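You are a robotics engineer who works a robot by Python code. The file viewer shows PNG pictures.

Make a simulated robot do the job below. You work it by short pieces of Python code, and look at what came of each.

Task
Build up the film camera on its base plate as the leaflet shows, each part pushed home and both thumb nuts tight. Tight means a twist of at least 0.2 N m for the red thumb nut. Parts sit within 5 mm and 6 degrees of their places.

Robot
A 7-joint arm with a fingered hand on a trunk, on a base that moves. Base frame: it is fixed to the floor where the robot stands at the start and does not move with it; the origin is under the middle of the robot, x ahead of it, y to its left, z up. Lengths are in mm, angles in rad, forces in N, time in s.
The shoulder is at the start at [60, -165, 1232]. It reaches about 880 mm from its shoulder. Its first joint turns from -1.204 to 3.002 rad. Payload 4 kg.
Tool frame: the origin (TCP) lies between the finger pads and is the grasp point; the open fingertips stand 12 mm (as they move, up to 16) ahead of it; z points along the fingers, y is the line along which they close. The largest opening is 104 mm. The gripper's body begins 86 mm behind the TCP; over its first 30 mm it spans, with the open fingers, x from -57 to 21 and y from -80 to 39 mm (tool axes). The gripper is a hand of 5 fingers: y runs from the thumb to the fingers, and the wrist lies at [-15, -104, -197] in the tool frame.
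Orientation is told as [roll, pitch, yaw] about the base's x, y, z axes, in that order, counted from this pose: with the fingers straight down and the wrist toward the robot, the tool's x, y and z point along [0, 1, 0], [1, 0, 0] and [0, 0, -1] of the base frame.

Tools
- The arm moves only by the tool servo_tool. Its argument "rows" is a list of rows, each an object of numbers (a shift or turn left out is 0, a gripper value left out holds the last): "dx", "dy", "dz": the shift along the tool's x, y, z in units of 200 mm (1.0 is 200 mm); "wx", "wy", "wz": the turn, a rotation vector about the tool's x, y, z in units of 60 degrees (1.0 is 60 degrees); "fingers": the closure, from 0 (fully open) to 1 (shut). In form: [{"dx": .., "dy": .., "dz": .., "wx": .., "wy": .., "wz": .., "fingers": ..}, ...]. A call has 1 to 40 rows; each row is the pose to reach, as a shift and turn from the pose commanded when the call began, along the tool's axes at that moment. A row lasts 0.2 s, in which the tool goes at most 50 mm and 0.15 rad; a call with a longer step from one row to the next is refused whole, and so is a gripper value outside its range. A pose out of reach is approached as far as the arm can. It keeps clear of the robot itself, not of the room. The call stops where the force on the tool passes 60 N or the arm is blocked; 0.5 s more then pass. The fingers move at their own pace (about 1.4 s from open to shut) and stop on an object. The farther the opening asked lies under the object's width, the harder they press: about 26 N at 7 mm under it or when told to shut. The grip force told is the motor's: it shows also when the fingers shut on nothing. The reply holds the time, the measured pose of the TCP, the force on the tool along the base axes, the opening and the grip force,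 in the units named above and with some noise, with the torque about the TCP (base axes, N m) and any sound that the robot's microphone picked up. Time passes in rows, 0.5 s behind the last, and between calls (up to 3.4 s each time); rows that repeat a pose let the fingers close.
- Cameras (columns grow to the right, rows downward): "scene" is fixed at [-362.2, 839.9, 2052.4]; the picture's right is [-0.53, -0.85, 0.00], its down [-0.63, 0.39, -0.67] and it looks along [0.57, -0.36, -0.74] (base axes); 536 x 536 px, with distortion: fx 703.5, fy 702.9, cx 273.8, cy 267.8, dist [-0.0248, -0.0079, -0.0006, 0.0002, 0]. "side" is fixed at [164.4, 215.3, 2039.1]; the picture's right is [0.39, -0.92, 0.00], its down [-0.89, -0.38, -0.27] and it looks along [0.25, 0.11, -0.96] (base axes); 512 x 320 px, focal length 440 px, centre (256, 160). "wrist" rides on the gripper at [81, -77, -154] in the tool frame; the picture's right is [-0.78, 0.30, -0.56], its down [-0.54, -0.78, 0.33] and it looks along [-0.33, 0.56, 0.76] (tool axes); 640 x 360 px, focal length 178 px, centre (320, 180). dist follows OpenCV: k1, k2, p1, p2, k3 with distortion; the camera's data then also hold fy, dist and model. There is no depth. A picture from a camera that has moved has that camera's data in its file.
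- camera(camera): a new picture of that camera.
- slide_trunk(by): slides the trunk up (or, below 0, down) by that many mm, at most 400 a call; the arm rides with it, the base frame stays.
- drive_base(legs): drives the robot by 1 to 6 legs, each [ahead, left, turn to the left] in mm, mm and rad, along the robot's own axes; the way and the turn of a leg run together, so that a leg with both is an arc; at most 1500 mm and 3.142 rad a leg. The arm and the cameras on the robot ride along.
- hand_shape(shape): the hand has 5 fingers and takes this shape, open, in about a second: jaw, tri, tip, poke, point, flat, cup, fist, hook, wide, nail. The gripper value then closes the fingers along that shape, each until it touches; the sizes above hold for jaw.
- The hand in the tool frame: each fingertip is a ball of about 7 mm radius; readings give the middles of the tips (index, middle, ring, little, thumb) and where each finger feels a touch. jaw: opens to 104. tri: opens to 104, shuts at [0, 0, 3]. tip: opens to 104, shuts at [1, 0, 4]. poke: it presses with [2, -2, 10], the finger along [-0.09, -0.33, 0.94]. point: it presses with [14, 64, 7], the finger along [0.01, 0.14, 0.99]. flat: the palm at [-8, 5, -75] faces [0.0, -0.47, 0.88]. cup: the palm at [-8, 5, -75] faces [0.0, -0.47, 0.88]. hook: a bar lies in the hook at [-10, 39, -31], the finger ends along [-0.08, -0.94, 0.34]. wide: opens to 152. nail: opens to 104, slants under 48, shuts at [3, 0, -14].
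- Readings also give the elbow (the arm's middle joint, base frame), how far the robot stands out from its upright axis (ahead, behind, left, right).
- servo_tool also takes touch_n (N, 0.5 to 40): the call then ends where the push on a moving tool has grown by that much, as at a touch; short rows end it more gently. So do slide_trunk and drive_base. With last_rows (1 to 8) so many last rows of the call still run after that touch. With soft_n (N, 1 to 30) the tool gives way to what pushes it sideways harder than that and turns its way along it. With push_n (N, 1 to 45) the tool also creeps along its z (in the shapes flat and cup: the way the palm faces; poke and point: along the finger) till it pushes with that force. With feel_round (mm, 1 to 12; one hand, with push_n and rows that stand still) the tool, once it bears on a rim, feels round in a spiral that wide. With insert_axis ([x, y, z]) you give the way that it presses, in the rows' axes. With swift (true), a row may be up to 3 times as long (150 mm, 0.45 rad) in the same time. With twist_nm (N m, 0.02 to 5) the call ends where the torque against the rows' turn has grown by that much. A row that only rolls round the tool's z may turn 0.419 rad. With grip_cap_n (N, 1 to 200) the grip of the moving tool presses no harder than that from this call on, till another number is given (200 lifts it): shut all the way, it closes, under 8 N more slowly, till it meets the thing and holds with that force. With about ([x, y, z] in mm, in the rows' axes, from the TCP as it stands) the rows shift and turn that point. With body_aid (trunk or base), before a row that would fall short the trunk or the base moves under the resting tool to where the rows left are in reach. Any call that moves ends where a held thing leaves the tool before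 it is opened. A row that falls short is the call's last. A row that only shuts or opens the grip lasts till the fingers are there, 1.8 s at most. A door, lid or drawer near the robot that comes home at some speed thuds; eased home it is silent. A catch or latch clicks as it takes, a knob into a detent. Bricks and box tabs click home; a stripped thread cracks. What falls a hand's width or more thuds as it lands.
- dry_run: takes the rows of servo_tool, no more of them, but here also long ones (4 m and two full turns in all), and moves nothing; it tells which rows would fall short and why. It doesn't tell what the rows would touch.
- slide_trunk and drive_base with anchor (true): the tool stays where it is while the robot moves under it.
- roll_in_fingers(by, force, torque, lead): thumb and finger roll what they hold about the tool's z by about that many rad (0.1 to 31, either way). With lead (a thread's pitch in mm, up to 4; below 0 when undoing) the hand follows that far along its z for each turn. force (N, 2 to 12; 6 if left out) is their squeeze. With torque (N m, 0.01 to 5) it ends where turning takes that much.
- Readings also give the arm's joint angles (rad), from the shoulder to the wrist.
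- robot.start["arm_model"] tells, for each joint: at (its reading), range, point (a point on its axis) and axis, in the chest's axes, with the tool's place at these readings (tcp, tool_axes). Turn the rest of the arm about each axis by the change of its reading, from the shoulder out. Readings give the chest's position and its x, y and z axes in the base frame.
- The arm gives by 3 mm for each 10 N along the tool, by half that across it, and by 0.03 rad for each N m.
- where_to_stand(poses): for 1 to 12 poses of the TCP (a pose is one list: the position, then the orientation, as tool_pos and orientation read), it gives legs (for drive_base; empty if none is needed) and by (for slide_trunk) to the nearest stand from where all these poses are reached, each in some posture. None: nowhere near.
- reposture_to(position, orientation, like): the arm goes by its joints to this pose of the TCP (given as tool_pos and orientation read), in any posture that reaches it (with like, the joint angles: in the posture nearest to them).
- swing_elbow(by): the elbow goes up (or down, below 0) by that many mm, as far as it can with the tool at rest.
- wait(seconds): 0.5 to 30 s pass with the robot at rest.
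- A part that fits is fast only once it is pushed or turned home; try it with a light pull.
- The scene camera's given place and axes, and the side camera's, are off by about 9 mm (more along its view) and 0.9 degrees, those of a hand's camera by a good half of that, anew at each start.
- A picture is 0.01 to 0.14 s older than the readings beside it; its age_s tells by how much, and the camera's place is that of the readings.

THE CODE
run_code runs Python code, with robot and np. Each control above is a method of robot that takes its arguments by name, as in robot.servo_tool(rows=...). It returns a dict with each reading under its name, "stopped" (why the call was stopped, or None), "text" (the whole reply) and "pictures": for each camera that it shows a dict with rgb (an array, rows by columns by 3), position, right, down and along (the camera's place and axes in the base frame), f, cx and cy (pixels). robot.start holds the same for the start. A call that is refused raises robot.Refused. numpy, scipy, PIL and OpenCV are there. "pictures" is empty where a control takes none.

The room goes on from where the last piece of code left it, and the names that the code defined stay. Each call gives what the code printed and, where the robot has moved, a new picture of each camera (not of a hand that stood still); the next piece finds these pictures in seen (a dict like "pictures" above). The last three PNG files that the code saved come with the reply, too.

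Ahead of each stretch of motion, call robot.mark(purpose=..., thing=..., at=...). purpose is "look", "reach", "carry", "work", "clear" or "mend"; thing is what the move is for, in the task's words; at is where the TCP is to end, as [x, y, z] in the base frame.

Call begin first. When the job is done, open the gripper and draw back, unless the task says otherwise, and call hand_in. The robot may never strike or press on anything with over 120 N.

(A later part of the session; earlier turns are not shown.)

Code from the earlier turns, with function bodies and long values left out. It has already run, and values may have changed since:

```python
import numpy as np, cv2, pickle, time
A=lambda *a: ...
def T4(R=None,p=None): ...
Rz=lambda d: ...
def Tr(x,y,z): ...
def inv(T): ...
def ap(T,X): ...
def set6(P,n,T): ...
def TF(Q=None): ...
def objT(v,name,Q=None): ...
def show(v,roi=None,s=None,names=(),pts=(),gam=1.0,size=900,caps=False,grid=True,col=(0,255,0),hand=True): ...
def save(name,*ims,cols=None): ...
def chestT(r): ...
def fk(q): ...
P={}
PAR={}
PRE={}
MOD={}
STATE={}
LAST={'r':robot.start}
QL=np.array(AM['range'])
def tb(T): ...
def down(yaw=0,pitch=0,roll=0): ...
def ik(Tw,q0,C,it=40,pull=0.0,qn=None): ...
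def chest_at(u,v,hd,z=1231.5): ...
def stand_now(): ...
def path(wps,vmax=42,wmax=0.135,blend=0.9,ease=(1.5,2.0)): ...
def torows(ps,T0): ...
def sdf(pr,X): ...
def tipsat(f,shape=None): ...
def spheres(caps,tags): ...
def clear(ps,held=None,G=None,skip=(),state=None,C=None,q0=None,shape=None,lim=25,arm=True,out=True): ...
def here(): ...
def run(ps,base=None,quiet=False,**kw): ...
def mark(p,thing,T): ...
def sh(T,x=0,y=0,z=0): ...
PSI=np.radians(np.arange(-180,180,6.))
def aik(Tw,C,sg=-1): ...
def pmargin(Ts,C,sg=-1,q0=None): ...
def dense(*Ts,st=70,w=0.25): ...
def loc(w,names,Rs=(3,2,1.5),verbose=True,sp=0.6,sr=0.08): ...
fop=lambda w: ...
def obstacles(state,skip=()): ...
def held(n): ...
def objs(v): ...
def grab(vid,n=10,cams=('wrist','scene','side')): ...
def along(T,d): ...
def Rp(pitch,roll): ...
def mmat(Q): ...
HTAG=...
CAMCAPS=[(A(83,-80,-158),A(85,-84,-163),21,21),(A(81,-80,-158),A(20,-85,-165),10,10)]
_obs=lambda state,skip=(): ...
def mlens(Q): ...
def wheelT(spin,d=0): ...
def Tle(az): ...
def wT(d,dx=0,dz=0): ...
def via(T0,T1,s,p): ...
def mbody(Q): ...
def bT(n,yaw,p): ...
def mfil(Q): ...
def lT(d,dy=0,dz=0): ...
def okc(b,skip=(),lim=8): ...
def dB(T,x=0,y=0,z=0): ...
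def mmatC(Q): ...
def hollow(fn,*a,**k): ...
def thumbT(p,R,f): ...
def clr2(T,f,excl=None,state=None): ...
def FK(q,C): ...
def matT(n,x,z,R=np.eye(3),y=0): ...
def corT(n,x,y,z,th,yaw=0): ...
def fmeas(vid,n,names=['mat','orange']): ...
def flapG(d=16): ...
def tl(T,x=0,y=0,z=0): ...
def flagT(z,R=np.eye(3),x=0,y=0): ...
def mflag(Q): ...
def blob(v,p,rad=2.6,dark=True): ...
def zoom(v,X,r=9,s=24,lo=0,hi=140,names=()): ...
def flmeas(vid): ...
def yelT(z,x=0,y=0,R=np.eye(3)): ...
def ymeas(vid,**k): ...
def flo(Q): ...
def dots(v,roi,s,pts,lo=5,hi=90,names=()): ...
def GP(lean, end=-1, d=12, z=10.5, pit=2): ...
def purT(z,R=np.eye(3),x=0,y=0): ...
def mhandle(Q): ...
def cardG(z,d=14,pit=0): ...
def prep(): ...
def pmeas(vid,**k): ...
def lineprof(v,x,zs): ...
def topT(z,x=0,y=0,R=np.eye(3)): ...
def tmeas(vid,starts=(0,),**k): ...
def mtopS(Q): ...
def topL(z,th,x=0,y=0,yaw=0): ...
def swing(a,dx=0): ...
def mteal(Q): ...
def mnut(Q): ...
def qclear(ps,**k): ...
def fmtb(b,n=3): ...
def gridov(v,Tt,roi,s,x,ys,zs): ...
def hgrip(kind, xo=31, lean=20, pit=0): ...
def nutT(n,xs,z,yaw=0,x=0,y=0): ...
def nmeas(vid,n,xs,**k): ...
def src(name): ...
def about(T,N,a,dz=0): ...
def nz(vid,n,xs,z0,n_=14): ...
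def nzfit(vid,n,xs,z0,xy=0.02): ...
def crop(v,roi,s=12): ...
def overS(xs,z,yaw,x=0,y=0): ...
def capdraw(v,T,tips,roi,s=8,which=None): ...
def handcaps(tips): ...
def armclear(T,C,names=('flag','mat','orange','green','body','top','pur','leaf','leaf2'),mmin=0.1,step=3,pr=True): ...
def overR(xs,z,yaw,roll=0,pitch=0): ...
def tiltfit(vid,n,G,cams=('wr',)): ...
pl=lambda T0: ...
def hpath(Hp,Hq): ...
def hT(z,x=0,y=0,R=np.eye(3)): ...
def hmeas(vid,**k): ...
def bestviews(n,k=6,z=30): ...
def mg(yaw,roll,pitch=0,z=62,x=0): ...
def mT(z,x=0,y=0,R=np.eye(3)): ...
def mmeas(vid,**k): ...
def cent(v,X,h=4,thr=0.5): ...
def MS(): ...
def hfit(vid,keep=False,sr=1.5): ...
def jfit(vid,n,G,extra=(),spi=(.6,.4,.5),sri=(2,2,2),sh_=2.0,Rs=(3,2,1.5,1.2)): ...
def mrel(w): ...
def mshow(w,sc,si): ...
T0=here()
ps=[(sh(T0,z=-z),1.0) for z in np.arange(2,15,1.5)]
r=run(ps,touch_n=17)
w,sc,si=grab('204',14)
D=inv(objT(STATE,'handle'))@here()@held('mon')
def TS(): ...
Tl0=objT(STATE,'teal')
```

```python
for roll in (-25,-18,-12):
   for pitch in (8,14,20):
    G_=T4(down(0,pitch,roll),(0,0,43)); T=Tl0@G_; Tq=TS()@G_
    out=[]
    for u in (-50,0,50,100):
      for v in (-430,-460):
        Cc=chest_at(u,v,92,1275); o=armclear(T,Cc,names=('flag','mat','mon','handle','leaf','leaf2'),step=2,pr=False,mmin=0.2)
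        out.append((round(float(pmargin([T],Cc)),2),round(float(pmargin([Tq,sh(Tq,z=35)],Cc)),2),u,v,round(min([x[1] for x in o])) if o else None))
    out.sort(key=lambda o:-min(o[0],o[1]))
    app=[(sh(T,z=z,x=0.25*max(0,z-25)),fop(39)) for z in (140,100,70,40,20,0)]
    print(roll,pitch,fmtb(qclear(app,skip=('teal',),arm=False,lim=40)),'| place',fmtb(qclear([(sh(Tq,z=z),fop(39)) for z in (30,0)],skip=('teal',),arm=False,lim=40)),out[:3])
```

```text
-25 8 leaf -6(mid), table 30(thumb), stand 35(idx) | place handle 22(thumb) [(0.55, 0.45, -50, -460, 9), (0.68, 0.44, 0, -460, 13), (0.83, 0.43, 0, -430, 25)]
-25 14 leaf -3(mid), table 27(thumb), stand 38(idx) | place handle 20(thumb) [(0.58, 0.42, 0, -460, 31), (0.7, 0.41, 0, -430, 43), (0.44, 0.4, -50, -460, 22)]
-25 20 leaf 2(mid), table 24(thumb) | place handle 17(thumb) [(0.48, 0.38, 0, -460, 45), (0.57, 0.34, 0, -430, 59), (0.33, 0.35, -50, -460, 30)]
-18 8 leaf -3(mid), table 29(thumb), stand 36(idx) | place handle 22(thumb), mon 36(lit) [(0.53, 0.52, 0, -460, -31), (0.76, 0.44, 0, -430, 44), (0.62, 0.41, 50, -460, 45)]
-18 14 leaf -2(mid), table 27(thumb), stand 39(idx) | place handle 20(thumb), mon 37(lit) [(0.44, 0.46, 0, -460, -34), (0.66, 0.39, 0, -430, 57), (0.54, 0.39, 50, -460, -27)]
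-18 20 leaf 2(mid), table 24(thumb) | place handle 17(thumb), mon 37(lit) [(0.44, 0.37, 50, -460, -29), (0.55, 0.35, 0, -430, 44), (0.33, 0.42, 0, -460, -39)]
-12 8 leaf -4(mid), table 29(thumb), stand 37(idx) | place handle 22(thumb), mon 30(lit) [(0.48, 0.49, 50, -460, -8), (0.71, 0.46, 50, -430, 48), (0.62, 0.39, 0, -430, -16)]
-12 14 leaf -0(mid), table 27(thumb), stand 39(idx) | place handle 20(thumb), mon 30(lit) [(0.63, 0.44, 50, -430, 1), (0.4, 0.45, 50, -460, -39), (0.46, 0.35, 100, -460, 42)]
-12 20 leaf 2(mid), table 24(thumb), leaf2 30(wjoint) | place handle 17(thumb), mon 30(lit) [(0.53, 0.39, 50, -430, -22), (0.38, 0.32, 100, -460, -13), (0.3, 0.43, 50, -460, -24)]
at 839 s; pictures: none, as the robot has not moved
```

```python
obT=[(n,p) for n,p in obstacles(STATE) if n in('leaf','teal','stand','table','mat','flag','leaf2')]
def hclr(T,f,names=None):
    X,R_,Gs=spheres(handcaps(tipsat(f,'tri'))+CAMCAPS,HTAG); X=ap(T,X); o={}
    for n,p in obT: o[n]=min(o.get(n,99),float((sdf(p,X)-R_).min()))
    return o
for roll,pitch,zg in [(-20,0,43),(-20,6,43),(-20,12,43),(-20,6,38),(-12,6,43),(-25,6,43)]:
    T=Tl0@T4(down(0,pitch,roll),(0,0,zg)); line=[]
    for z in (0,10,20,30,40,55,70,90,120):
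        best=max(((min(c['leaf'],c['teal']*1.5+1.5),x,y,c['leaf'],c['teal']) for x in range(0,26,2) for y in ((0,) if z<15 else (0,6,12)) for c in [hclr(sh(T,x=x,y=y,z=z),fop(38))]),key=lambda a:min(a[0],9)-0.02*a[1]-0.02*a[2])
        line.append('z%d x%d y%d L%.0f T%.0f'%(z,*best[1:]))
    print(roll,pitch,zg,'closed',round(hclr(T,fop(25))['leaf'],1),' | '.join(line))
```

```text
-20 0 43 closed 1.5 z0 x4 y0 L2 T-0 | z10 x4 y0 L-1 T-0 | z20 x4 y12 L2 T-1 | z30 x14 y12 L8 T5 | z40 x22 y0 L10 T8 | z55 x20 y0 L9 T22 | z70 x16 y0 L10 T37 | z90 x6 y0 L9 T59 | z120 x0 y0 L14 T89
-20 6 43 closed 5.0 z0 x2 y0 L3 T2 | z10 x4 y0 L2 T0 | z20 x4 y12 L5 T2 | z30 x18 y6 L11 T6 | z40 x18 y0 L10 T11 | z55 x16 y0 L10 T26 | z70 x10 y0 L9 T42 | z90 x4 y0 L10 T62 | z120 x0 y0 L15 T91
-20 12 43 closed 8.0 z0 x2 y0 L6 T2 | z10 x4 y0 L3 T1 | z20 x4 y12 L7 T4 | z30 x14 y0 L10 T8 | z40 x14 y0 L10 T16 | z55 x10 y0 L9 T30 | z70 x6 y0 L9 T45 | z90 x2 y0 L10 T61 | z120 x0 y0 L16 T89
-20 6 38 closed 6.4 z0 x2 y0 L5 T2 | z10 x4 y0 L3 T0 | z20 x0 y12 L4 T3 | z30 x16 y0 L8 T4 | z40 x18 y0 L10 T7 | z55 x18 y0 L11 T20 | z70 x12 y0 L9 T36 | z90 x6 y0 L10 T57 | z120 x0 y0 L13 T87
-12 6 43 closed 7.4 z0 x2 y0 L6 T2 | z10 x2 y0 L3 T2 | z20 x2 y12 L6 T4 | z30 x16 y6 L10 T6 | z40 x20 y0 L11 T11 | z55 x18 y0 L10 T26 | z70 x14 y0 L10 T41 | z90 x6 y0 L10 T62 | z120 x0 y0 L14 T91
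-25 6 43 closed 3.7 z0 x2 y0 L2 T2 | z10 x4 y0 L0 T0 | z20 x4 y12 L4 T1 | z30 x18 y6 L10 T7 | z40 x18 y0 L10 T11 | z55 x14 y0 L10 T26 | z70 x10 y0 L10 T41 | z90 x4 y0 L11 T62 | z120 x0 y0 L15 T91
at 839 s; pictures: none, as the robot has not moved
```

```python
Gt=T4(down(0,12,-17),(0,0,43)); Tp=Tl0@Gt
q0=A(*LAST['r']['joint angles']); C=chestT(LAST['r']); T0=here()
def sim(seq,q,pr=4):
    "seq of (T,C)"
    mn=9; 
    for i,(T,Cc) in enumerate(seq):
        q,e=ik(T,q,Cc,it=25); m=np.minimum(q-QL[:,0],QL[:,1]-q).min(); mn=min(mn,m)
        if pr and (i%pr==0 or i==len(seq)-1):
            pts=ap(inv(TF())@Cc,fk(q)[1]); print('  ',np.round(tb(T)[:3,3]),'el',np.round(pts[3]),np.round(q,2),'m %.2f e %.3f'%(m,e))
    return q,mn
C2=chest_at(0,-430,92,1275)
for Hh in [TF()@T4(down(45,10,-8),(90,110,400)),TF()@T4(down(20,20,0),(90,110,400))]:
    s1=[(T,C) for T in dense(T0,sh(T0,z=45),Hh,st=25,w=.1)]
    s2=[(Hh,chest_at(-510+510*s,-460+30*s,92,1275)) for s in np.linspace(0,1,21)]
    s3=[(T,C2) for T in dense(Hh,via(Hh,Tp,0.8,(205,170,280)),sh(Tp,z=90,x=5),st=25,w=.1)]
    print('--'); q,m1=sim(s1,q0,5); q,m2=sim(s2,q,4); q,m3=sim(s3,q,4)
```

```text
--
   [ 56.  17. 348.] el [-244.  -87.  508.] [ 1.88  0.28  1.47  1.45 -1.07 -1.73 -1.65] m 0.28 e 0.000
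   [ 73.  64. 385.] el [-184. -128.  540.] [ 2.03  0.47  1.59  0.98 -1.22 -1.73 -1.75] m 0.27 e 0.000
   [ 90. 110. 400.] el [ -66. -217.  479.] [ 1.99  0.94  1.78  0.03 -1.27 -1.68 -1.53] m 0.00 e 0.040
   [ 90. 110. 400.] el [ -82. -199.  494.] [ 2.    0.87  1.81  0.1  -1.32 -1.69 -1.62] m 0.06 e 0.124
   [ 90. 110. 400.] el [  27. -194.  474.] [ 1.92  0.9   1.88  0.03 -1.29 -1.78 -1.37] m 0.00 e 0.310
   [ 90. 110. 400.] el [ 134. -190.  449.] [ 1.81  0.93  1.95  0.03 -1.22 -1.84 -1.13] m 0.00 e 0.733
   [ 90. 110. 400.] el [ 246. -194.  421.] [ 1.66  0.98  2.02  0.03 -1.12 -1.87 -0.93] m 0.00 e 1.237
   [ 90. 110. 400.] el [ 394. -314.  374.] [ 1.1   1.35  2.31  0.03 -0.74 -1.9  -0.9 ] m 0.00 e 2.280
   [ 90. 110. 400.] el [ 333. -410.  121.] [ 2.97  2.57  1.62  0.03 -2.83 -2.01 -1.38] m 0.00 e 2.734
   [105. 118. 384.] el [ 333. -410.  121.] [ 2.97  2.57  1.6   0.03 -2.83 -2.01 -1.45] m 0.00 e 2.743
   [165. 149. 322.] el [ 333. -412.  121.] [ 2.97  2.57  1.5   0.03 -2.83 -2.01 -1.7 ] m 0.00 e 3.011
   [201. 171. 249.] el [ 333. -415.  122.] [ 2.97  2.57  1.37  0.03 -2.83 -2.01 -1.91] m 0.00 e 3.257
   [190. 174. 156.] el [ 334. -416.  122.] [ 2.97  2.57  1.3   0.03 -2.82 -2.01 -2.03] m 0.00 e 3.352
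   [188. 175. 133.] el [ 334. -417.  123.] [ 2.97  2.57  1.28  0.03 -2.82 -2.01 -2.05] m 0.00 e 3.377
--
   [ 56.  17. 349.] el [-244.  -88.  509.] [ 1.88  0.28  1.47  1.45 -1.07 -1.73 -1.65] m 0.28 e 0.000
   [ 90. 110. 400.] el [-139. -150.  520.] [ 2.01  0.63  1.64  0.68 -1.05 -1.65 -1.55] m 0.35 e 0.001
   [ 90. 110. 400.] el [-140. -148.  521.] [ 2.    0.63  1.65  0.69 -1.05 -1.65 -1.55] m 0.35 e 0.000
   [ 90. 110. 400.] el [-154.  -99.  565.] [ 2.06  0.24  1.69  1.29 -1.13 -1.71 -1.76] m 0.30 e 0.000
   [ 90. 110. 400.] el [-153.  -94.  592.] [ 2.13 -0.06  1.75  1.65 -1.17 -1.67 -1.84] m 0.34 e 0.000
   [ 90. 110. 400.] el [-105. -169.  674.] [ 2.49 -0.22  2.15  1.9  -1.36 -1.29 -1.93] m 0.18 e 0.000
   [ 90. 110. 400.] el [ -56. -225.  697.] [ 2.7  -0.37  2.44  2.07 -1.32 -1.05 -1.9 ] m 0.03 e 0.000
   [ 90. 110. 400.] el [  36. -260.  711.] [ 2.84 -0.4   2.57  2.16 -1.2  -0.91 -1.8 ] m 0.00 e 0.388
   [101. 116. 389.] el [  36. -240.  702.] [ 2.77 -0.4   2.57  2.13 -1.21 -0.99 -1.91] m 0.00 e 0.263
   [143. 138. 345.] el [  52. -158.  659.] [ 2.48 -0.35  2.45  1.94 -1.3  -1.33 -2.25] m 0.05 e 0.000
   [185. 160. 300.] el [104. -92. 606.] [ 2.22 -0.19  2.33  1.64 -1.43 -1.58 -2.5 ] m 0.21 e 0.000
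   [199. 172. 229.] el [126. -52. 540.] [ 1.99 -0.12  2.29  1.42 -1.46 -1.69 -2.69] m 0.28 e 0.000
   [188. 175. 133.] el [127. -31. 463.] [ 1.76 -0.12  2.27  1.27 -1.39 -1.69 -2.84] m 0.16 e 0.000
at 839 s; pictures: none, as the robot has not moved
```

```python
def ranges(T,Cc,mmin=0.12):
    out=[]
    for sg in(-1,1):
        q,m,et=aik(T,Cc,sg); out.append(''.join(('%d'%min(9,int(x*10)) if x>mmin else '.') for x in m))
    return out,et
print(len(PSI),np.degrees(PSI[[0,-1]]))
def cur(T,Cc,q):
    qq,m,et=aik(T,Cc,-1); return int(np.abs(qq-q).max(1).argmin())
o,et=ranges(T0,C); print('now ',o[0],cur(T0,C,q0)); print([tuple(np.round(e)) for e in et[::6]])
for yaw,pit,p in [(0,35,(20,60,400)),(0,50,(0,80,410)),(20,50,(0,80,410)),(20,35,(-50,80,410)),(0,65,(0,90,420)),(-20,50,(0,80,410))]:
    T=TF()@T4(down(yaw,pit,0),p)
    for u in (-510,-340,-170,0):
        o,et=ranges(T,chest_at(u,-460+30*(u+510)/510,92,1275)); print(yaw,pit,u,o[0])
o,et=ranges(sh(Tp,z=90),C2); print('teal+90',o[0]); o,et=ranges(Tp,C2); print('teal   ',o[0]); print([tuple(np.round(e)) for e in et[::6]])
```

```text
60 [-180.  174.]
now  21..1....134667788847655433211..............1123345566654432 45
[(np.float64(-157.0), np.float64(-270.0), np.float64(663.0)), (np.float64(-84.0), np.float64(-367.0), np.float64(624.0)), (np.float64(-26.0), np.float64(-419.0), np.float64(522.0)), (np.float64(-7.0), np.float64(-406.0), np.float64(397.0)), (np.float64(-33.0), np.float64(-333.0), np.float64(295.0)), (np.float64(-94.0), np.float64(-228.0), np.float64(256.0)), (np.float64(-167.0), np.float64(-131.0), np.float64(295.0)), (np.float64(-225.0), np.float64(-79.0), np.float64(397.0)), (np.float64(-244.0), np.float64(-92.0), np.float64(522.0)), (np.float64(-218.0), np.float64(-165.0), np.float64(624.0))]
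0 35 -510 1....12233..3567777658888766544332211........112233445554322
0 35 -340 ........12333333333333333333332....................11122221.
0 35 -170 ............................................................
0 35 0 ............................................................
0 50 -510 11..1122222236277764677777777765312332221111.111122334454432
0 50 -340 .......1222222222222222222222222....12111...........11222211
0 50 -170 ............................................................
0 50 0 ............................................................
20 50 -510 2212233445421....13467899887665443221................1223433
20 50 -340 1.....12223344.44444444444444442...1.................1233322
20 50 -170 ............................................................
20 50 0 ............................................................
20 35 -510 21...12231....23567699987665433211................1223444332
20 35 -340 .......123.444444444444444443111....................1122221.
20 35 -170 ........11111111111111111111................................
20 35 0 .....11222222222222222222111................................
0 65 -510 221111...........44577777777777642..234332211111111112233332
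0 65 -340 .......122222222222222222222222222....11...........1122221..
0 65 -170 ............................................................
0 65 0 ............................................................
-20 50 -510 1.....123345555555555555555555542..1354443333323333334443322
-20 50 -340 .......1111111111111111111111111............................
-20 50 -170 ............................................................
-20 50 0 .1122221....................................................
teal+90 ............1345677766432........................11111......
teal    ............13456665421.......................112111........
[(np.float64(267.0), np.float64(-44.0), np.float64(456.0)), (np.float64(352.0), np.float64(-83.0), np.float64(428.0)), (np.float64(399.0), np.float64(-127.0), np.float64(353.0)), (np.float64(388.0), np.float64(-160.0), np.float64(261.0)), (np.float64(325.0), np.float64(-169.0), np.float64(187.0)), (np.float64(232.0), np.float64(-150.0), np.float64(158.0)), (np.float64(147.0), np.float64(-112.0), np.float64(187.0)), (np.float64(100.0), np.float64(-67.0), np.float64(261.0)), (np.float64(111.0), np.float64(-35.0), np.float64(353.0)), (np.float64(174.0), np.float64(-26.0), np.float64(428.0))]
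at 839 s; pictures: none, as the robot has not moved
```

```python
def rng(T,Cc,mmin=0.1):
    q1,m1,et=aik(T,Cc,-1); q2,m2,_=aik(T,Cc,1); m=np.maximum(m1,m2)
    return ''.join(('%d'%min(9,int(x*10)) if x>mmin else '.') for x in m)
print(' '*22+''.join(str(i//10) if i%10==0 else ' ' for i in range(60)))
for yaw,pit,p in [(15,30,(90,130,400)),(35,30,(50,115,400)),(0,35,(110,140,400)),(25,40,(70,140,400))]:
    T=TF()@T4(down(yaw,pit,0),p)
    for u in (-510,-425,-340,-255,-170,-85,0):
        print('%3d %3d %5d'%(yaw,pit,u),' '*7,rng(T,chest_at(u,-460+30*(u+510)/510,92,1275)))
rr=robot.dry_run(rows=torows([(TF()@T4(down(25,40,0),(70,140,400)),0.5)],here())); print(rr['text'])
```

```text
0         1         2         3         4         5         
 15  30  -510         222333333333333333333333333333333333222222222233333333333322
 15  30  -425         11.11223445567656589998876654433221111......1112233445544332
 15  30  -340         1....112344555688888888876554332211...........11223444543322
 15  30  -255         ......112335566666666666665433221.............11111222332211
 15  30  -170         .......12344444444444444444322211.....................111...
 15  30   -85         .......1123333333333333333321111............................
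 15  30     0         ........122333333333333333221111............................
 35  30  -510         1111111111111111111111111111111111111.........11111111111111
 35  30  -425         1.1122334456677647777766554332211..................122334322
 35  30  -340         1....122344566776567887765443211...................122343321
 35  30  -255         ......12234566556777777765543211..................1123332211
 35  30  -170         .......1234445555555555555433211.....................1121...
 35  30   -85         .......122344444444444444443211.............................
 35  30     0         ........12233333333333333332211.............................
  0  35  -510         112233344556666646666666666666665554444444444445556666544332
  0  35  -425         11.112234455467899999999987766554433322222223334455665544322
  0  35  -340         1....1123345667776777777777543333322222222222333333334443221
  0  35  -255         ......11234555555555555555531111122211111111......111223211.
  0  35  -170         .......123333333333333333321.....12221.................1....
  0  35   -85         .......112222222222222222221.....11.........................
  0  35     0         .........122222222222222221.................................
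 25  40  -510         222222222222222222222222222222222222222222212222222222222222
 25  40  -425         11122334455677873887788887665543322111..........111223343322
 25  40  -340         1...11233456678766789999887644433211.............11223443221
 25  40  -255         .....1123445665666666666666421112211.............1123333221.
 25  40  -170         ......1123444444444444444432.....111.................1121...
 25  40   -85         .......12333333333333333321.......111.......................
 25  40     0         ........123333333333333332..................................
every row is in reach
fingertips at the last pose, as now bent (base frame): [[582.0, 159.0, 1267.0], [593.0, 147.0, 1268.0], [561.0, 96.0, 1308.0], [566.0, 84.0, 1312.0], [569.0, 135.0, 1247.0]]
at 839 s; pictures: scene, wrist, side
```

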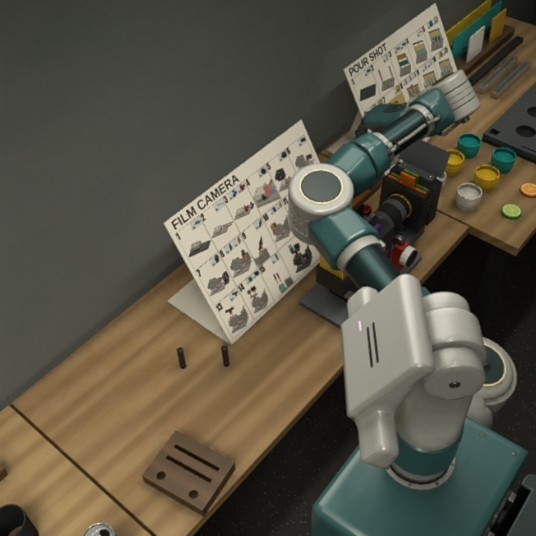

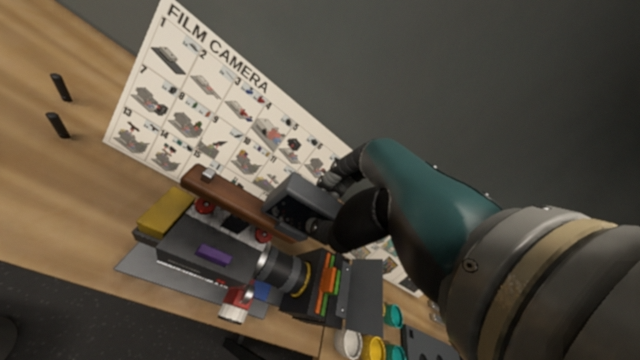

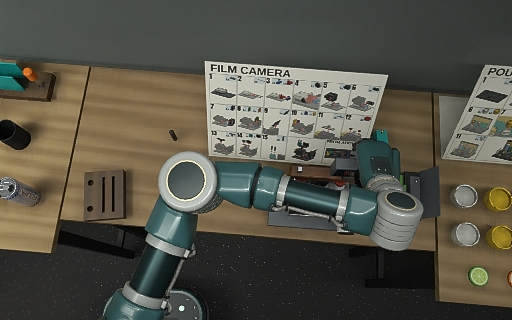

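```python
import inspect
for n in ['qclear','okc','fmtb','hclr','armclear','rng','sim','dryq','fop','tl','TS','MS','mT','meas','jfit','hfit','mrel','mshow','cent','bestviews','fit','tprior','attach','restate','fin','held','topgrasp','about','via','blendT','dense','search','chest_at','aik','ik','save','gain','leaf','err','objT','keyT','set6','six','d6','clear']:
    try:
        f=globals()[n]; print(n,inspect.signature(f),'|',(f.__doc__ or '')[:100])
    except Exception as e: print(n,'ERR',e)
print(STATE); print(PAR)
print(np.round(tb(here()),2)); print(LAST['r']['text'])
```

```text
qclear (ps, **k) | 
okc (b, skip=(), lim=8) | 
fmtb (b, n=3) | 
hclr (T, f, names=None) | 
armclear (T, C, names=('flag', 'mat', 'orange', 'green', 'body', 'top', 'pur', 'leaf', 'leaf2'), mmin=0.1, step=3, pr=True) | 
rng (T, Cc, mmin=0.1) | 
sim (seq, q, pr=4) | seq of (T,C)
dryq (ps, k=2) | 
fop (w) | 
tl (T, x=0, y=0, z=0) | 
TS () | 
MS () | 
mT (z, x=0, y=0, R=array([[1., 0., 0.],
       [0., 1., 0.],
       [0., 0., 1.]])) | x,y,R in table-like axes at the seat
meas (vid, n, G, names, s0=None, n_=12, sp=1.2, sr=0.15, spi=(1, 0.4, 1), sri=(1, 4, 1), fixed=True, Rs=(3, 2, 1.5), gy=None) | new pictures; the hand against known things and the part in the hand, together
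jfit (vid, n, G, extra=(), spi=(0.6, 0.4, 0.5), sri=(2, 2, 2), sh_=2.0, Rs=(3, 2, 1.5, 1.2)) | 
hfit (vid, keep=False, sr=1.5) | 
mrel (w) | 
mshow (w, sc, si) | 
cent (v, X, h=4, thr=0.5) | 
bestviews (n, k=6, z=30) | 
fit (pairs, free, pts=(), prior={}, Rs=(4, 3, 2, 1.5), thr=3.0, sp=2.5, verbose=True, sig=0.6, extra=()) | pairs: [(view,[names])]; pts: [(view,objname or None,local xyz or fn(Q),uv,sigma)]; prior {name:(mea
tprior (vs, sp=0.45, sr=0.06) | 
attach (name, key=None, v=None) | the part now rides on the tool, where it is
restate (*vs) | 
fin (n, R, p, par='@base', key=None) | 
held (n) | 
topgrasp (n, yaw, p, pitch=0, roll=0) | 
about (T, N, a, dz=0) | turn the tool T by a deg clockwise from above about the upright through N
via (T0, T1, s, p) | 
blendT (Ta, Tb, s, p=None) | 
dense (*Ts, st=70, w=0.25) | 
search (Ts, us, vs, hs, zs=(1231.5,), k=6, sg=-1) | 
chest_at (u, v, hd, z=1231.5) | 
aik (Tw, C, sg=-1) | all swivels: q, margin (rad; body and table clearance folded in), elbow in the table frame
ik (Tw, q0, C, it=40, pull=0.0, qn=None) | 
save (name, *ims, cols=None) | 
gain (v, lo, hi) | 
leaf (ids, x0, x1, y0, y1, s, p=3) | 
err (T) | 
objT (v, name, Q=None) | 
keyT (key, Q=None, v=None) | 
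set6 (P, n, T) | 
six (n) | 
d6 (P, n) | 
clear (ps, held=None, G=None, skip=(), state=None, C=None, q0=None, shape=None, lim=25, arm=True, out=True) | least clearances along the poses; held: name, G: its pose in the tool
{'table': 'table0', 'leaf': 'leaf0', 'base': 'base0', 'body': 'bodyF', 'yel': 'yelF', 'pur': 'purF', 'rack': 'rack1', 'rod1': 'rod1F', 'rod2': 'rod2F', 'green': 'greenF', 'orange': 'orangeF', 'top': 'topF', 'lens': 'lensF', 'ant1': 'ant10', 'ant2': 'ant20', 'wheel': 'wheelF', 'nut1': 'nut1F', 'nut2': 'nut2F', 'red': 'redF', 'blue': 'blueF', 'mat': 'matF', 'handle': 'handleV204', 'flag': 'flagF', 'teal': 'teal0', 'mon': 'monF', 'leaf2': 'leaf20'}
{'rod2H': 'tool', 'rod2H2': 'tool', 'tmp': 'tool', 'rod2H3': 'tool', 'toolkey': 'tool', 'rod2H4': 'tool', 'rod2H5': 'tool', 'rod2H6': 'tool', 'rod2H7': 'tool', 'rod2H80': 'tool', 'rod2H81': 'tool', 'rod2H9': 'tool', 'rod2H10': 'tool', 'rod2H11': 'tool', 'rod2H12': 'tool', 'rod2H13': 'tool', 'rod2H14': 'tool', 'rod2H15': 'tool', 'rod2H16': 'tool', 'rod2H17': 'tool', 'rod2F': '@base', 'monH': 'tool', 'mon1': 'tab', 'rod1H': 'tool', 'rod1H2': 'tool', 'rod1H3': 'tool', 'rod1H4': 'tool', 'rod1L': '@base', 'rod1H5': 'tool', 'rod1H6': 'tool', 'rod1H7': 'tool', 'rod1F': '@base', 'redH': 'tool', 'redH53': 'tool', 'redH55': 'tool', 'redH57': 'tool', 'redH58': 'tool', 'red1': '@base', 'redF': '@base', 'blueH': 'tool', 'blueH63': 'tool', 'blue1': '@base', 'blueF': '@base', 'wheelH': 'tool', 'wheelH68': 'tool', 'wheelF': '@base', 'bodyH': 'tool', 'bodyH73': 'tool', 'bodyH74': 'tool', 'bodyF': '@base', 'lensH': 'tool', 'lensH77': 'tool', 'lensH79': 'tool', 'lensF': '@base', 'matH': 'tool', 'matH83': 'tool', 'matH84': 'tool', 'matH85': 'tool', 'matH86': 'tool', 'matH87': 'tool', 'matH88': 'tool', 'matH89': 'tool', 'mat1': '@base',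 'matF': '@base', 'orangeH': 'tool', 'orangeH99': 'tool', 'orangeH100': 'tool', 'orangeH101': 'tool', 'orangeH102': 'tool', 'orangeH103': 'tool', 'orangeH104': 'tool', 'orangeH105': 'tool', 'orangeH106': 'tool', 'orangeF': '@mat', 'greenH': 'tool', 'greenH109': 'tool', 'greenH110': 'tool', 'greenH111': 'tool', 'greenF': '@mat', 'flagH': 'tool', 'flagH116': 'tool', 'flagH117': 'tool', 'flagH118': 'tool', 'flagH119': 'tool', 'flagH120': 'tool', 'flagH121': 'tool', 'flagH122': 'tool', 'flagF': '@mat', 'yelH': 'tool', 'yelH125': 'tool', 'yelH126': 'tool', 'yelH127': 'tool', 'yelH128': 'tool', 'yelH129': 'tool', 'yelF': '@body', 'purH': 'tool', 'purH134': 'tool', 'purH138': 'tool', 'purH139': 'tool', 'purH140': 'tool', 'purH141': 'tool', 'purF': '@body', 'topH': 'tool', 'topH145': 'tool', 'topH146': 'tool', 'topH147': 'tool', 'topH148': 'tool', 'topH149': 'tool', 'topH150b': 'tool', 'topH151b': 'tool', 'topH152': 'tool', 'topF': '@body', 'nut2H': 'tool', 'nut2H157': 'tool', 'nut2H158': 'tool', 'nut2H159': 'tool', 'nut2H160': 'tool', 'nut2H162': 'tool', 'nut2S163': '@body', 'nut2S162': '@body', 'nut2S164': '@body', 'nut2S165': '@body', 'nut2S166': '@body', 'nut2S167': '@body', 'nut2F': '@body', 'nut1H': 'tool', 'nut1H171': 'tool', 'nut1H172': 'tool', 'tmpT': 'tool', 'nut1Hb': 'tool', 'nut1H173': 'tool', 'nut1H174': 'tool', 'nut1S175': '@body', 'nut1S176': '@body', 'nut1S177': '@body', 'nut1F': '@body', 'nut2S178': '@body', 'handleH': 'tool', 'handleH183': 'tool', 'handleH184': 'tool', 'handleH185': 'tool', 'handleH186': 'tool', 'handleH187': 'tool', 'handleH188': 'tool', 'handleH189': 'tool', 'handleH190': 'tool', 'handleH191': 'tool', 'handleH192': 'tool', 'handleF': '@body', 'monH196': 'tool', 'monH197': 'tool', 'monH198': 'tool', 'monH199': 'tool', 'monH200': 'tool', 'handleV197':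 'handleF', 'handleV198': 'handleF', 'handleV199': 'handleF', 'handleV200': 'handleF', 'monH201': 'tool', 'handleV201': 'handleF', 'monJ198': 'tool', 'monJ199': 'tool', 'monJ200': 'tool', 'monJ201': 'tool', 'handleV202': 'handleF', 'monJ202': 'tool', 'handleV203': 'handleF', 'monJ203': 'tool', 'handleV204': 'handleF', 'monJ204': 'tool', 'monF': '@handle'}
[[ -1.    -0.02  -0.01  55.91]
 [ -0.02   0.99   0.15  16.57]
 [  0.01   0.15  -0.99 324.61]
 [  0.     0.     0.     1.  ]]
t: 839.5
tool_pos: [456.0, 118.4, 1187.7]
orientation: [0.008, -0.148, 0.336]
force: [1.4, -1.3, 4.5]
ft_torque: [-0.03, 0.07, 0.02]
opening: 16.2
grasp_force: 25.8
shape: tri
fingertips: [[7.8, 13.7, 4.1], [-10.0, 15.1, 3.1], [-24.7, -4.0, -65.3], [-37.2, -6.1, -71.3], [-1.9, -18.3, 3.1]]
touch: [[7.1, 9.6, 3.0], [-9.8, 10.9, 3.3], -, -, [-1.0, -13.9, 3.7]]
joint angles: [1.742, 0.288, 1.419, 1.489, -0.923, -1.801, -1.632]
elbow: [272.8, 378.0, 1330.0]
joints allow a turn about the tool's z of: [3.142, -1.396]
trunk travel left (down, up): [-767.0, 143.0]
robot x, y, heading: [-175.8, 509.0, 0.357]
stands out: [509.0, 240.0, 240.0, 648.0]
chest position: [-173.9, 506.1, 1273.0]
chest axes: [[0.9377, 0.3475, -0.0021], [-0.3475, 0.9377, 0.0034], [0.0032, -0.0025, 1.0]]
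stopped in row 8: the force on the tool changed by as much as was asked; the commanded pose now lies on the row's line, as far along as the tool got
at 839 s; pictures: none, as the robot has not moved
```

```python
T0=here(); print(fop(36),fop(38),LAST['f'])
Tm=TF()@T4(down(15,30,0),(90,130,400))
Ta=sh(T0,0,0,2); Tb=sh(T0,0,2,50)
ps=path([(Ta,fop(38)),(Tb,fop(38),30),(Tm,fop(38))])
print(len(ps))
b=qclear(ps,shape='tri'); print(fmtb(b,6))
print(np.round(clear.qs[-1],2))
C=chestT(LAST['r'])
print(rng(Tm,C))
armclear(Tm,C,names=('mon','handle','flag','mat','body','top','leaf','leaf2'))
for p,f in ps[::2]: print(np.round(tb(p)[:3,3]), hclr(p,f,['mon']))
```

```text
0.6538461538461539 0.6346153846153846 1.0
7
mon 4(thumb)
[ 1.98  0.57  1.7   0.84 -0.89 -1.6  -1.61]
122333333333333333333333333333333333222222222233333333333322
  m 0.20 clr 150 mon elbow [-105. -228.  580.] q [-0.68  2.37 -0.71  0.84 -1.9  -1.16 -1.69]
  m 0.30 clr 150 mon elbow [ -84. -257.  575.] q [-0.58  2.26 -0.5   0.84 -2.22 -1.04 -1.62]
  m 0.29 clr 150 mon elbow [ -63. -282.  559.] q [-0.5   2.15 -0.27  0.84 -2.57 -0.95 -1.5 ]
  m 0.29 clr 149 mon elbow [ -22. -312.  466.] q [-0.76  1.8   0.84  0.84  2.57 -0.95 -1.03]
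  m 0.34 clr 146 mon elbow [ -20. -304.  431.] q [ 1.8   1.38 -1.44  0.84  2.22 -1.04 -0.92]
  m 0.34 clr 140 mon elbow [ -25. -287.  399.] q [ 1.31  1.32 -0.67  0.84  1.91 -1.16 -0.85]
  m 0.34 clr 133 mon elbow [ -36. -263.  374.] q [ 1.14  1.2  -0.21  0.84  1.61 -1.29 -0.82]
  m 0.34 clr 123 mon elbow [ -52. -235.  357.] q [ 1.12  1.08  0.09  0.84  1.33 -1.42 -0.83]
  m 0.34 clr 112 mon elbow [ -72. -205.  352.] q [ 1.17  0.96  0.34  0.84  1.05 -1.54 -0.88]
  m 0.34 clr 100 mon elbow [ -93. -176.  357.] q [ 1.25  0.85  0.56  0.84  0.76 -1.64 -0.96]
  m 0.29 clr 95 mon elbow [-114. -151.  374.] q [ 1.36  0.75  0.77  0.84  0.46 -1.72 -1.07]
  m 0.25 clr 99 mon elbow [-132. -133.  399.] q [ 1.49  0.67  0.97  0.84  0.16 -1.76 -1.2 ]
  m 0.25 clr 110 mon elbow [-146. -122.  431.] q [ 1.62  0.61  1.18  0.84 -0.15 -1.76 -1.33]
  m 0.29 clr 126 mon elbow [-154. -121.  466.] q [ 1.77  0.58  1.39  0.84 -0.46 -1.72 -1.46]
  m 0.34 clr 142 mon elbow [-156. -130.  501.] q [ 1.92  0.57  1.6   0.84 -0.76 -1.64 -1.57]
  m 0.34 clr 148 mon elbow [-152. -146.  533.] q [ 2.06  0.58  1.81  0.84 -1.05 -1.54 -1.65]
  m 0.34 clr 150 mon elbow [-141. -170.  559.] q [ 2.2   0.63  2.02  0.84 -1.33 -1.42 -1.7 ]
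  m 0.34 clr 150 mon elbow [-125. -198.  575.] q [ 2.34  0.69  2.22  0.84 -1.61 -1.29 -1.71]
[ 56.  18. 335.] {'table': 99, 'leaf': 99, 'mat': 99, 'flag': 99, 'teal': 99, 'leaf2': 99, 'stand': 99}
[ 63.  41. 375.] {'table': 99, 'leaf': 99, 'mat': 99, 'flag': 99, 'teal': 99, 'leaf2': 99, 'stand': 99}
[ 80.  99. 393.] {'table': 99, 'leaf': 99, 'mat': 99, 'flag': 99, 'teal': 99, 'leaf2': 99, 'stand': 99}
[ 90. 130. 400.] {'table': 99, 'leaf': 99, 'mat': 99, 'flag': 99, 'teal': 99, 'leaf2': 99, 'stand': 99}
at 839 s; pictures: none, as the robot has not moved
```

```python
mark('clear','monitor',Tm)
T0=here()
ps=[(sh(T0,0,0,0.3),0.88),(sh(T0,0,0,0.6),0.76),(sh(T0,0,0,0.8),fop(40)),(sh(T0,0,0,1),fop(40)),(sh(T0,0,0,1.2),fop(40))]
ps+=path([(sh(T0,0,0,1.2),fop(40)),(sh(T0,0,-3,50),fop(40),22),(sh(T0,5,20,75),fop(40),35),(Tm,fop(38))])
print(len(ps)); print(fmtb(qclear(ps[5:],shape='tri'),4))
r=run(ps)
print(r['joint_angles'] if 'joint_angles' in r else r['text'])
W=grab('205',12)
```

```text
14
mon 7(thumb)
t 844.8 stop:None | tcp [ 87.6 129.1 397.8] F [ 0.1  0.2 -0.2] M [ 0.01 -0.    0.02] open 38.0 grip 0.1 
t: 844.8
tool_pos: [574.0, 124.4, 1260.6]
orientation: [0.001, -0.519, 0.579]
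force: [0.2, 0.0, -0.2]
ft_torque: [0.0, -0.01, 0.02]
opening: 38.0
grasp_force: 0.1
shape: tri
fingertips: [[8.3, 26.4, 4.2], [-7.9, 26.0, 3.6], [-25.0, -7.8, -55.0], [-35.6, -7.8, -61.6], [0.1, -27.8, 2.8]]
joint angles: [1.906, 0.545, 1.585, 0.885, -0.744, -1.662, -1.576]
elbow: [251.8, 286.3, 1365.4]
joints allow a turn about the tool's z of: [2.618, -0.349]
trunk travel left (down, up): [-767.0, 143.0]
robot x, y, heading: [-175.8, 509.0, 0.357]
stands out: [615.0, 240.0, 240.0, 725.0]
chest position: [-173.5, 503.7, 1273.5]
chest axes: [[0.9378, 0.3473, -0.0026], [-0.3473, 0.9377, 0.0042], [0.0039, -0.003, 1.0]]
at 845 s; pictures: scene, wrist, side
```

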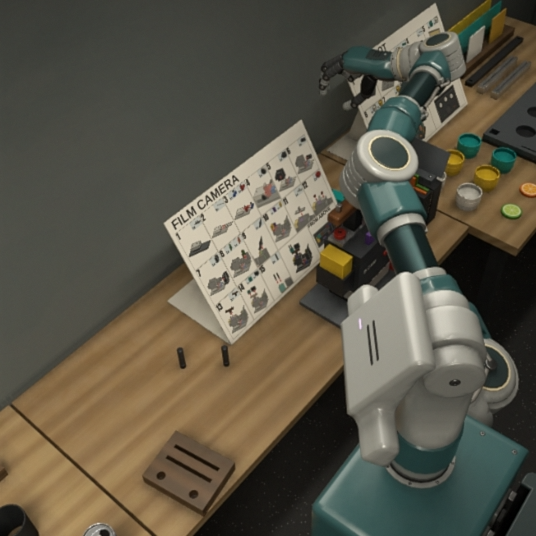

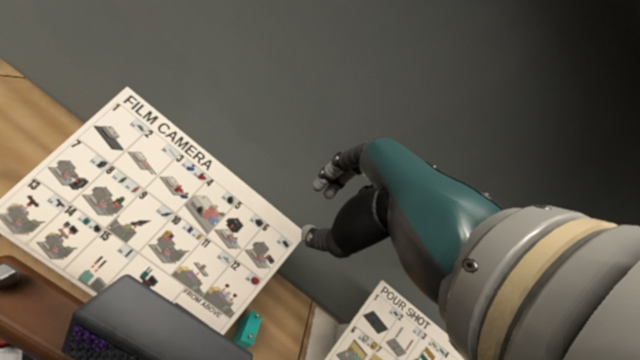

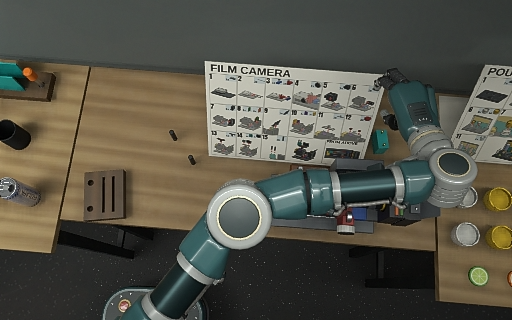

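```python
w,sc,si=W
loc(w,['leaf','teal','table'],sp=1.5,sr=0.25)
save('a.png',show(w,(0,220,300,360),s=5,gam=0.7),show(w,(0,220,300,360),s=5,gam=0.7,names=['mon','handle','teal']),cols=1)
print(MOD['mon']); print(MOD['teal']); print(MOD['handle'])
```

```text
loc [ 0.02  0.6   0.08 -0.02 -0.01 -0.09]
<function m_mon at 0x7f1cee81eca0>
<function mteal at 0x7f1cee854180>
<function mhandle at 0x7f1cee8076a0>
at 845 s; pictures: a.png
```

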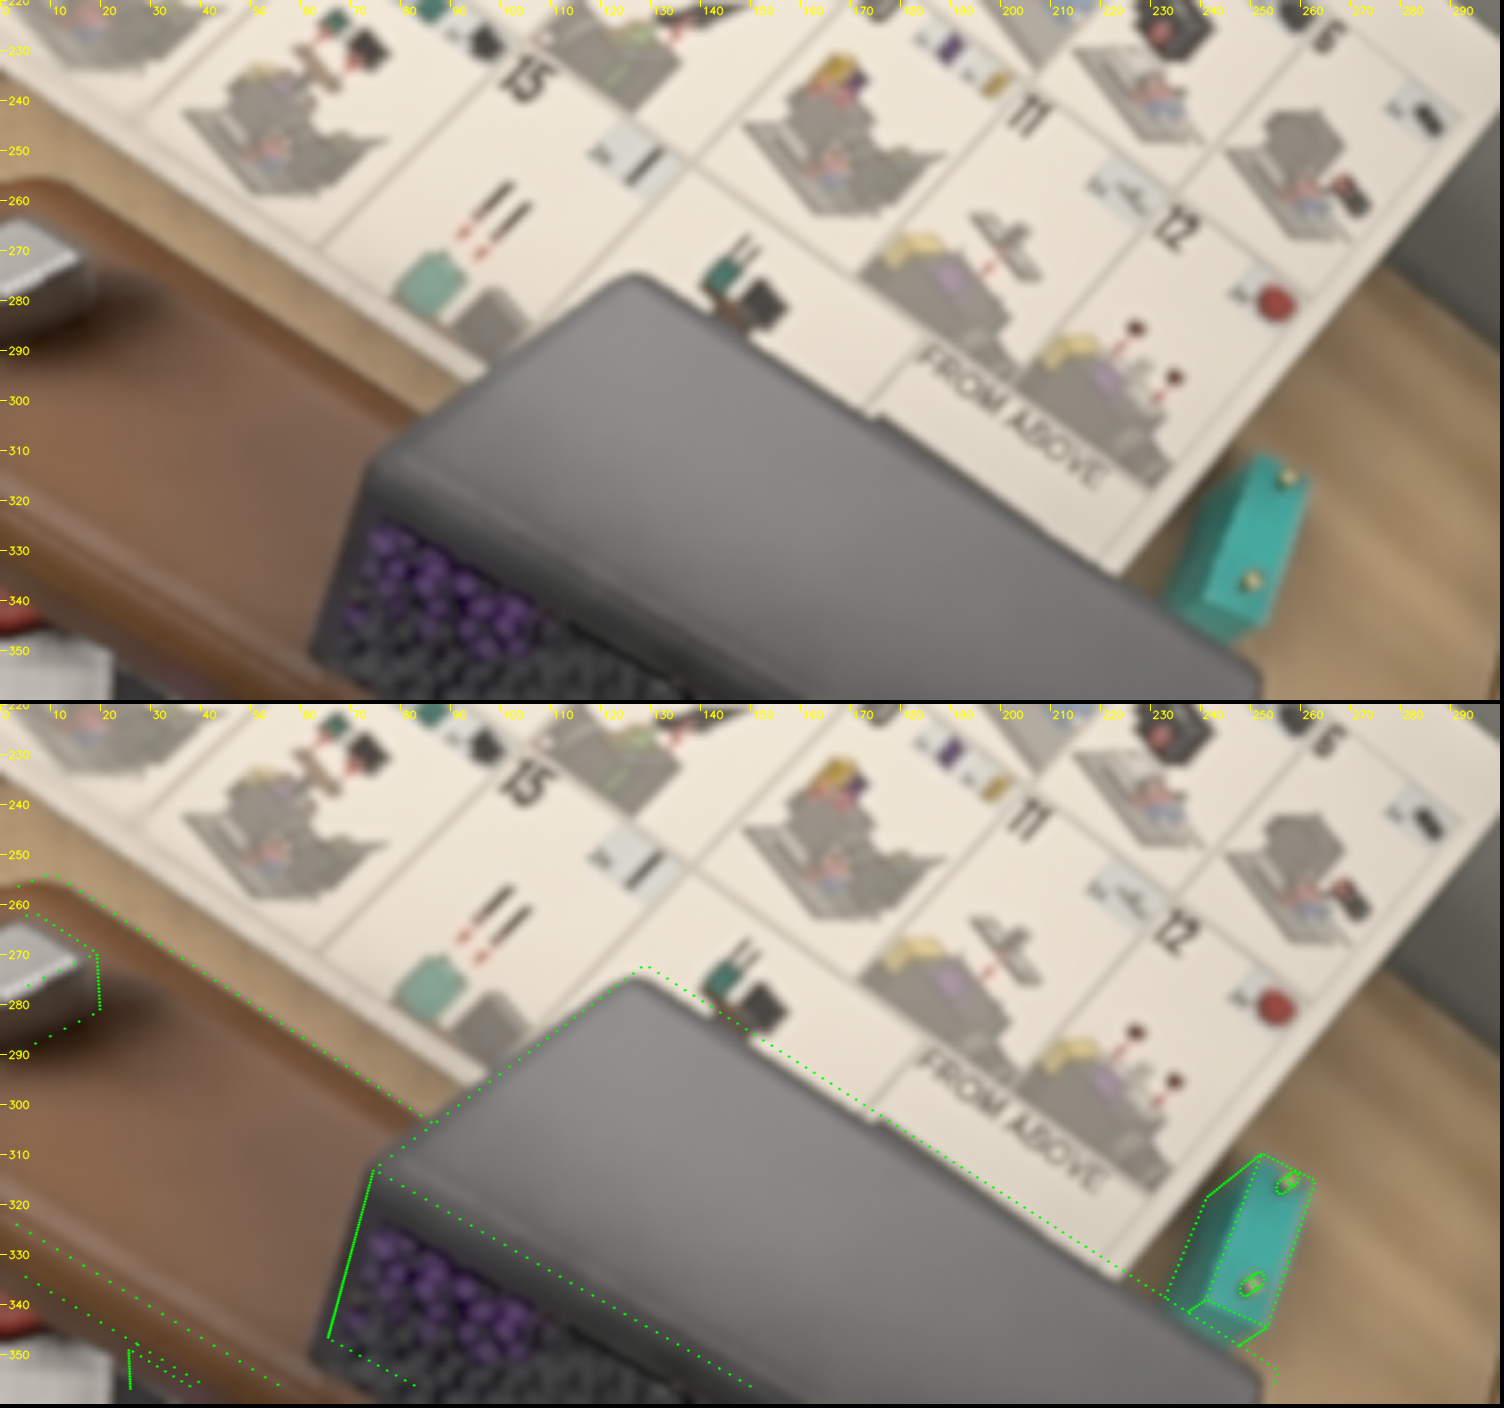

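```python
r=LAST['r']; print([k for k in r.keys()])
q0=np.array(r['joints']) if 'joints' in r else None
C=chestT(r); Tm=here()
q,m,et=aik(Tm,C)
for i in range(0,len(q)): 
    if 24<=i<=46: print(i,np.round(et[i]),np.round(q[i],2),round(m[i],2))
print(stand_now())
```

```text
['stopped', 'text', 't', 'tool_pos', 'orientation', 'force', 'ft_torque', 'opening', 'grasp_force', 'shape', 'fingertips', 'joint angles', 'elbow', "joints allow a turn about the tool's z of", 'trunk travel left (down, up)', 'robot x, y, heading', 'stands out', 'chest position', 'chest axes', 'pictures', 'ri']
24 [ -33. -266.  369.] [ 1.09  1.2  -0.17  0.88  1.6  -1.28 -0.8 ] 0.38
25 [ -38. -256.  362.] [ 1.08  1.16 -0.07  0.88  1.5  -1.33 -0.8 ] 0.38
26 [ -44. -246.  356.] [ 1.08  1.12  0.03  0.88  1.41 -1.37 -0.8 ] 0.38
27 [ -50. -236.  352.] [ 1.08  1.07  0.12  0.88  1.32 -1.42 -0.81] 0.38
28 [ -57. -226.  348.] [ 1.1   1.03  0.2   0.88  1.22 -1.46 -0.83] 0.38
29 [ -64. -215.  347.] [ 1.12  0.99  0.28  0.88  1.13 -1.5  -0.84] 0.38
30 [ -71. -205.  346.] [ 1.14  0.95  0.36  0.88  1.04 -1.55 -0.86] 0.38
31 [ -78. -194.  347.] [ 1.17  0.91  0.43  0.88  0.94 -1.58 -0.89] 0.38
32 [ -86. -184.  349.] [ 1.2   0.87  0.5   0.88  0.85 -1.62 -0.92] 0.38
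33 [ -93. -175.  352.] [ 1.23  0.83  0.57  0.88  0.75 -1.65 -0.95] 0.36
34 [-101. -165.  356.] [ 1.27  0.8   0.64  0.88  0.66 -1.68 -0.98] 0.33
35 [-108. -157.  362.] [ 1.31  0.76  0.71  0.88  0.56 -1.71 -1.02] 0.3
36 [-115. -148.  369.] [ 1.35  0.73  0.78  0.88  0.46 -1.73 -1.06] 0.28
37 [-122. -141.  377.] [ 1.39  0.7   0.85  0.88  0.35 -1.75 -1.11] 0.26
38 [-129. -135.  386.] [ 1.43  0.67  0.91  0.88  0.25 -1.76 -1.15] 0.25
39 [-135. -129.  395.] [ 1.48  0.65  0.98  0.88  0.15 -1.77 -1.2 ] 0.24
40 [-140. -124.  406.] [ 1.52  0.63  1.05  0.88  0.05 -1.78 -1.24] 0.23
41 [-145. -121.  417.] [ 1.57  0.61  1.12  0.88 -0.06 -1.77 -1.29] 0.23
42 [-150. -118.  429.] [ 1.62  0.59  1.19  0.88 -0.16 -1.77 -1.33] 0.24
43 [-153. -117.  441.] [ 1.66  0.57  1.26  0.88 -0.26 -1.76 -1.38] 0.25
44 [-156. -116.  453.] [ 1.71  0.56  1.32  0.88 -0.37 -1.75 -1.42] 0.26
45 [-158. -117.  466.] [ 1.76  0.55  1.39  0.88 -0.47 -1.73 -1.47] 0.28
46 [-160. -119.  478.] [ 1.81  0.55  1.46  0.88 -0.57 -1.7  -1.51] 0.3
(np.float64(-507.7372004770694), np.float64(-460.94705524278123), np.float64(91.98246963636585), np.float64(1273.5))
at 845 s; pictures: none, as the robot has not moved
```

```python
u0,v0,h0,z0=stand_now()
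for idx in (48,36,32,30,27):
    print('idx',idx)
    seq=[(Tm,chest_at(u0+(0-u0)*s,v0+(-430-v0)*s,92,1273)) for s in np.linspace(0,1,41)]
    sim(seq,q[idx].copy(),pr=10)
```

```text
idx 48
   [ 88. 129. 398.] el [-161. -126.  503.] [ 1.91  0.55  1.61  0.88 -0.76 -1.65 -1.58] m 0.36 e 0.000
   [ 88. 129. 398.] el [-167.  -81.  548.] [ 2.    0.12  1.68  1.49 -0.87 -1.72 -1.77] m 0.29 e 0.001
   [ 88. 129. 398.] el [-161.  -94.  580.] [ 2.11 -0.23  1.8   1.87 -0.92 -1.64 -1.85] m 0.17 e 0.001
   [ 88. 129. 398.] el [ -67. -210.  691.] [ 2.65 -0.33  2.43  2.11 -1.04 -1.08 -2.08] m 0.07 e 0.001
   [ 88. 129. 398.] el [  36. -252.  706.] [ 2.81 -0.4   2.57  2.25 -0.83 -0.91 -2.02] m 0.00 e 0.534
idx 36
   [ 88. 129. 398.] el [-115. -149.  368.] [ 1.34  0.73  0.78  0.88  0.46 -1.73 -1.06] m 0.28 e 0.000
   [ 88. 129. 398.] el [ -12. -160.  265.] [ 0.92  0.65  0.58  1.49  0.85 -1.74 -0.58] m 0.27 e 0.001
   [ 88. 129. 398.] el [  95. -166.  224.] [ 0.77  0.58  0.4   1.87  0.87 -1.69 -0.22] m 0.32 e 0.001
   [ 88. 129. 398.] el [ 197. -146.  216.] [ 0.78  0.51  0.12  2.11  0.73 -1.69  0.11] m 0.32 e 0.001
   [ 88. 129. 398.] el [ 290. -104.  234.] [ 0.91  0.43 -0.27  2.2   0.52 -1.72  0.42] m 0.28 e 0.001
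idx 32
   [ 88. 129. 398.] el [ -86. -184.  349.] [ 1.19  0.87  0.51  0.88  0.85 -1.62 -0.92] m 0.39 e 0.000
   [ 88. 129. 398.] el [  -4. -169.  263.] [ 0.9   0.68  0.55  1.49  0.89 -1.7  -0.55] m 0.30 e 0.001
   [ 88. 129. 398.] el [  97. -167.  224.] [ 0.77  0.59  0.39  1.87  0.88 -1.68 -0.21] m 0.32 e 0.001
   [ 88. 129. 398.] el [ 198. -146.  216.] [ 0.78  0.52  0.12  2.11  0.73 -1.69  0.11] m 0.32 e 0.001
   [ 88. 129. 398.] el [ 290. -104.  234.] [ 0.91  0.43 -0.27  2.2   0.52 -1.72  0.42] m 0.29 e 0.001
idx 30
   [ 88. 129. 398.] el [ -71. -205.  346.] [ 1.13  0.95  0.36  0.88  1.04 -1.54 -0.86] m 0.46 e 0.000
   [ 88. 129. 398.] el [  19. -194.  263.] [ 0.83  0.77  0.48  1.49  1.01 -1.61 -0.48] m 0.40 e 0.001
   [ 88. 129. 398.] el [ 106. -174.  226.] [ 0.76  0.62  0.38  1.87  0.9  -1.66 -0.19] m 0.35 e 0.001
   [ 88. 129. 398.] el [ 199. -147.  216.] [ 0.78  0.52  0.11  2.11  0.73 -1.68  0.11] m 0.32 e 0.001
   [ 88. 129. 398.] el [ 290. -104.  234.] [ 0.91  0.43 -0.27  2.2   0.52 -1.72  0.42] m 0.29 e 0.001
idx 27
   [ 88. 129. 398.] el [ -50. -237.  352.] [ 1.07  1.07  0.12  0.88  1.32 -1.42 -0.81] m 0.59 e 0.000
   [ 88. 129. 398.] el [  69. -255.  285.] [ 0.67  1.01  0.3   1.49  1.29 -1.36 -0.37] m 0.64 e 0.001
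   [ 88. 129. 398.] el [ 179. -239.  261.] [ 0.63  0.93  0.21  1.87  1.13 -1.37 -0.01] m 0.64 e 0.001
   [ 88. 129. 398.] el [ 275. -187.  256.] [ 0.77  0.81 -0.06  2.11  0.89 -1.46  0.32] m 0.40 e 0.001
   [ 88. 129. 398.] el [ 333. -111.  262.] [ 0.97  0.58 -0.39  2.2   0.61 -1.63  0.56] m 0.31 e 0.001
at 845 s; pictures: none, as the robot has not moved
```

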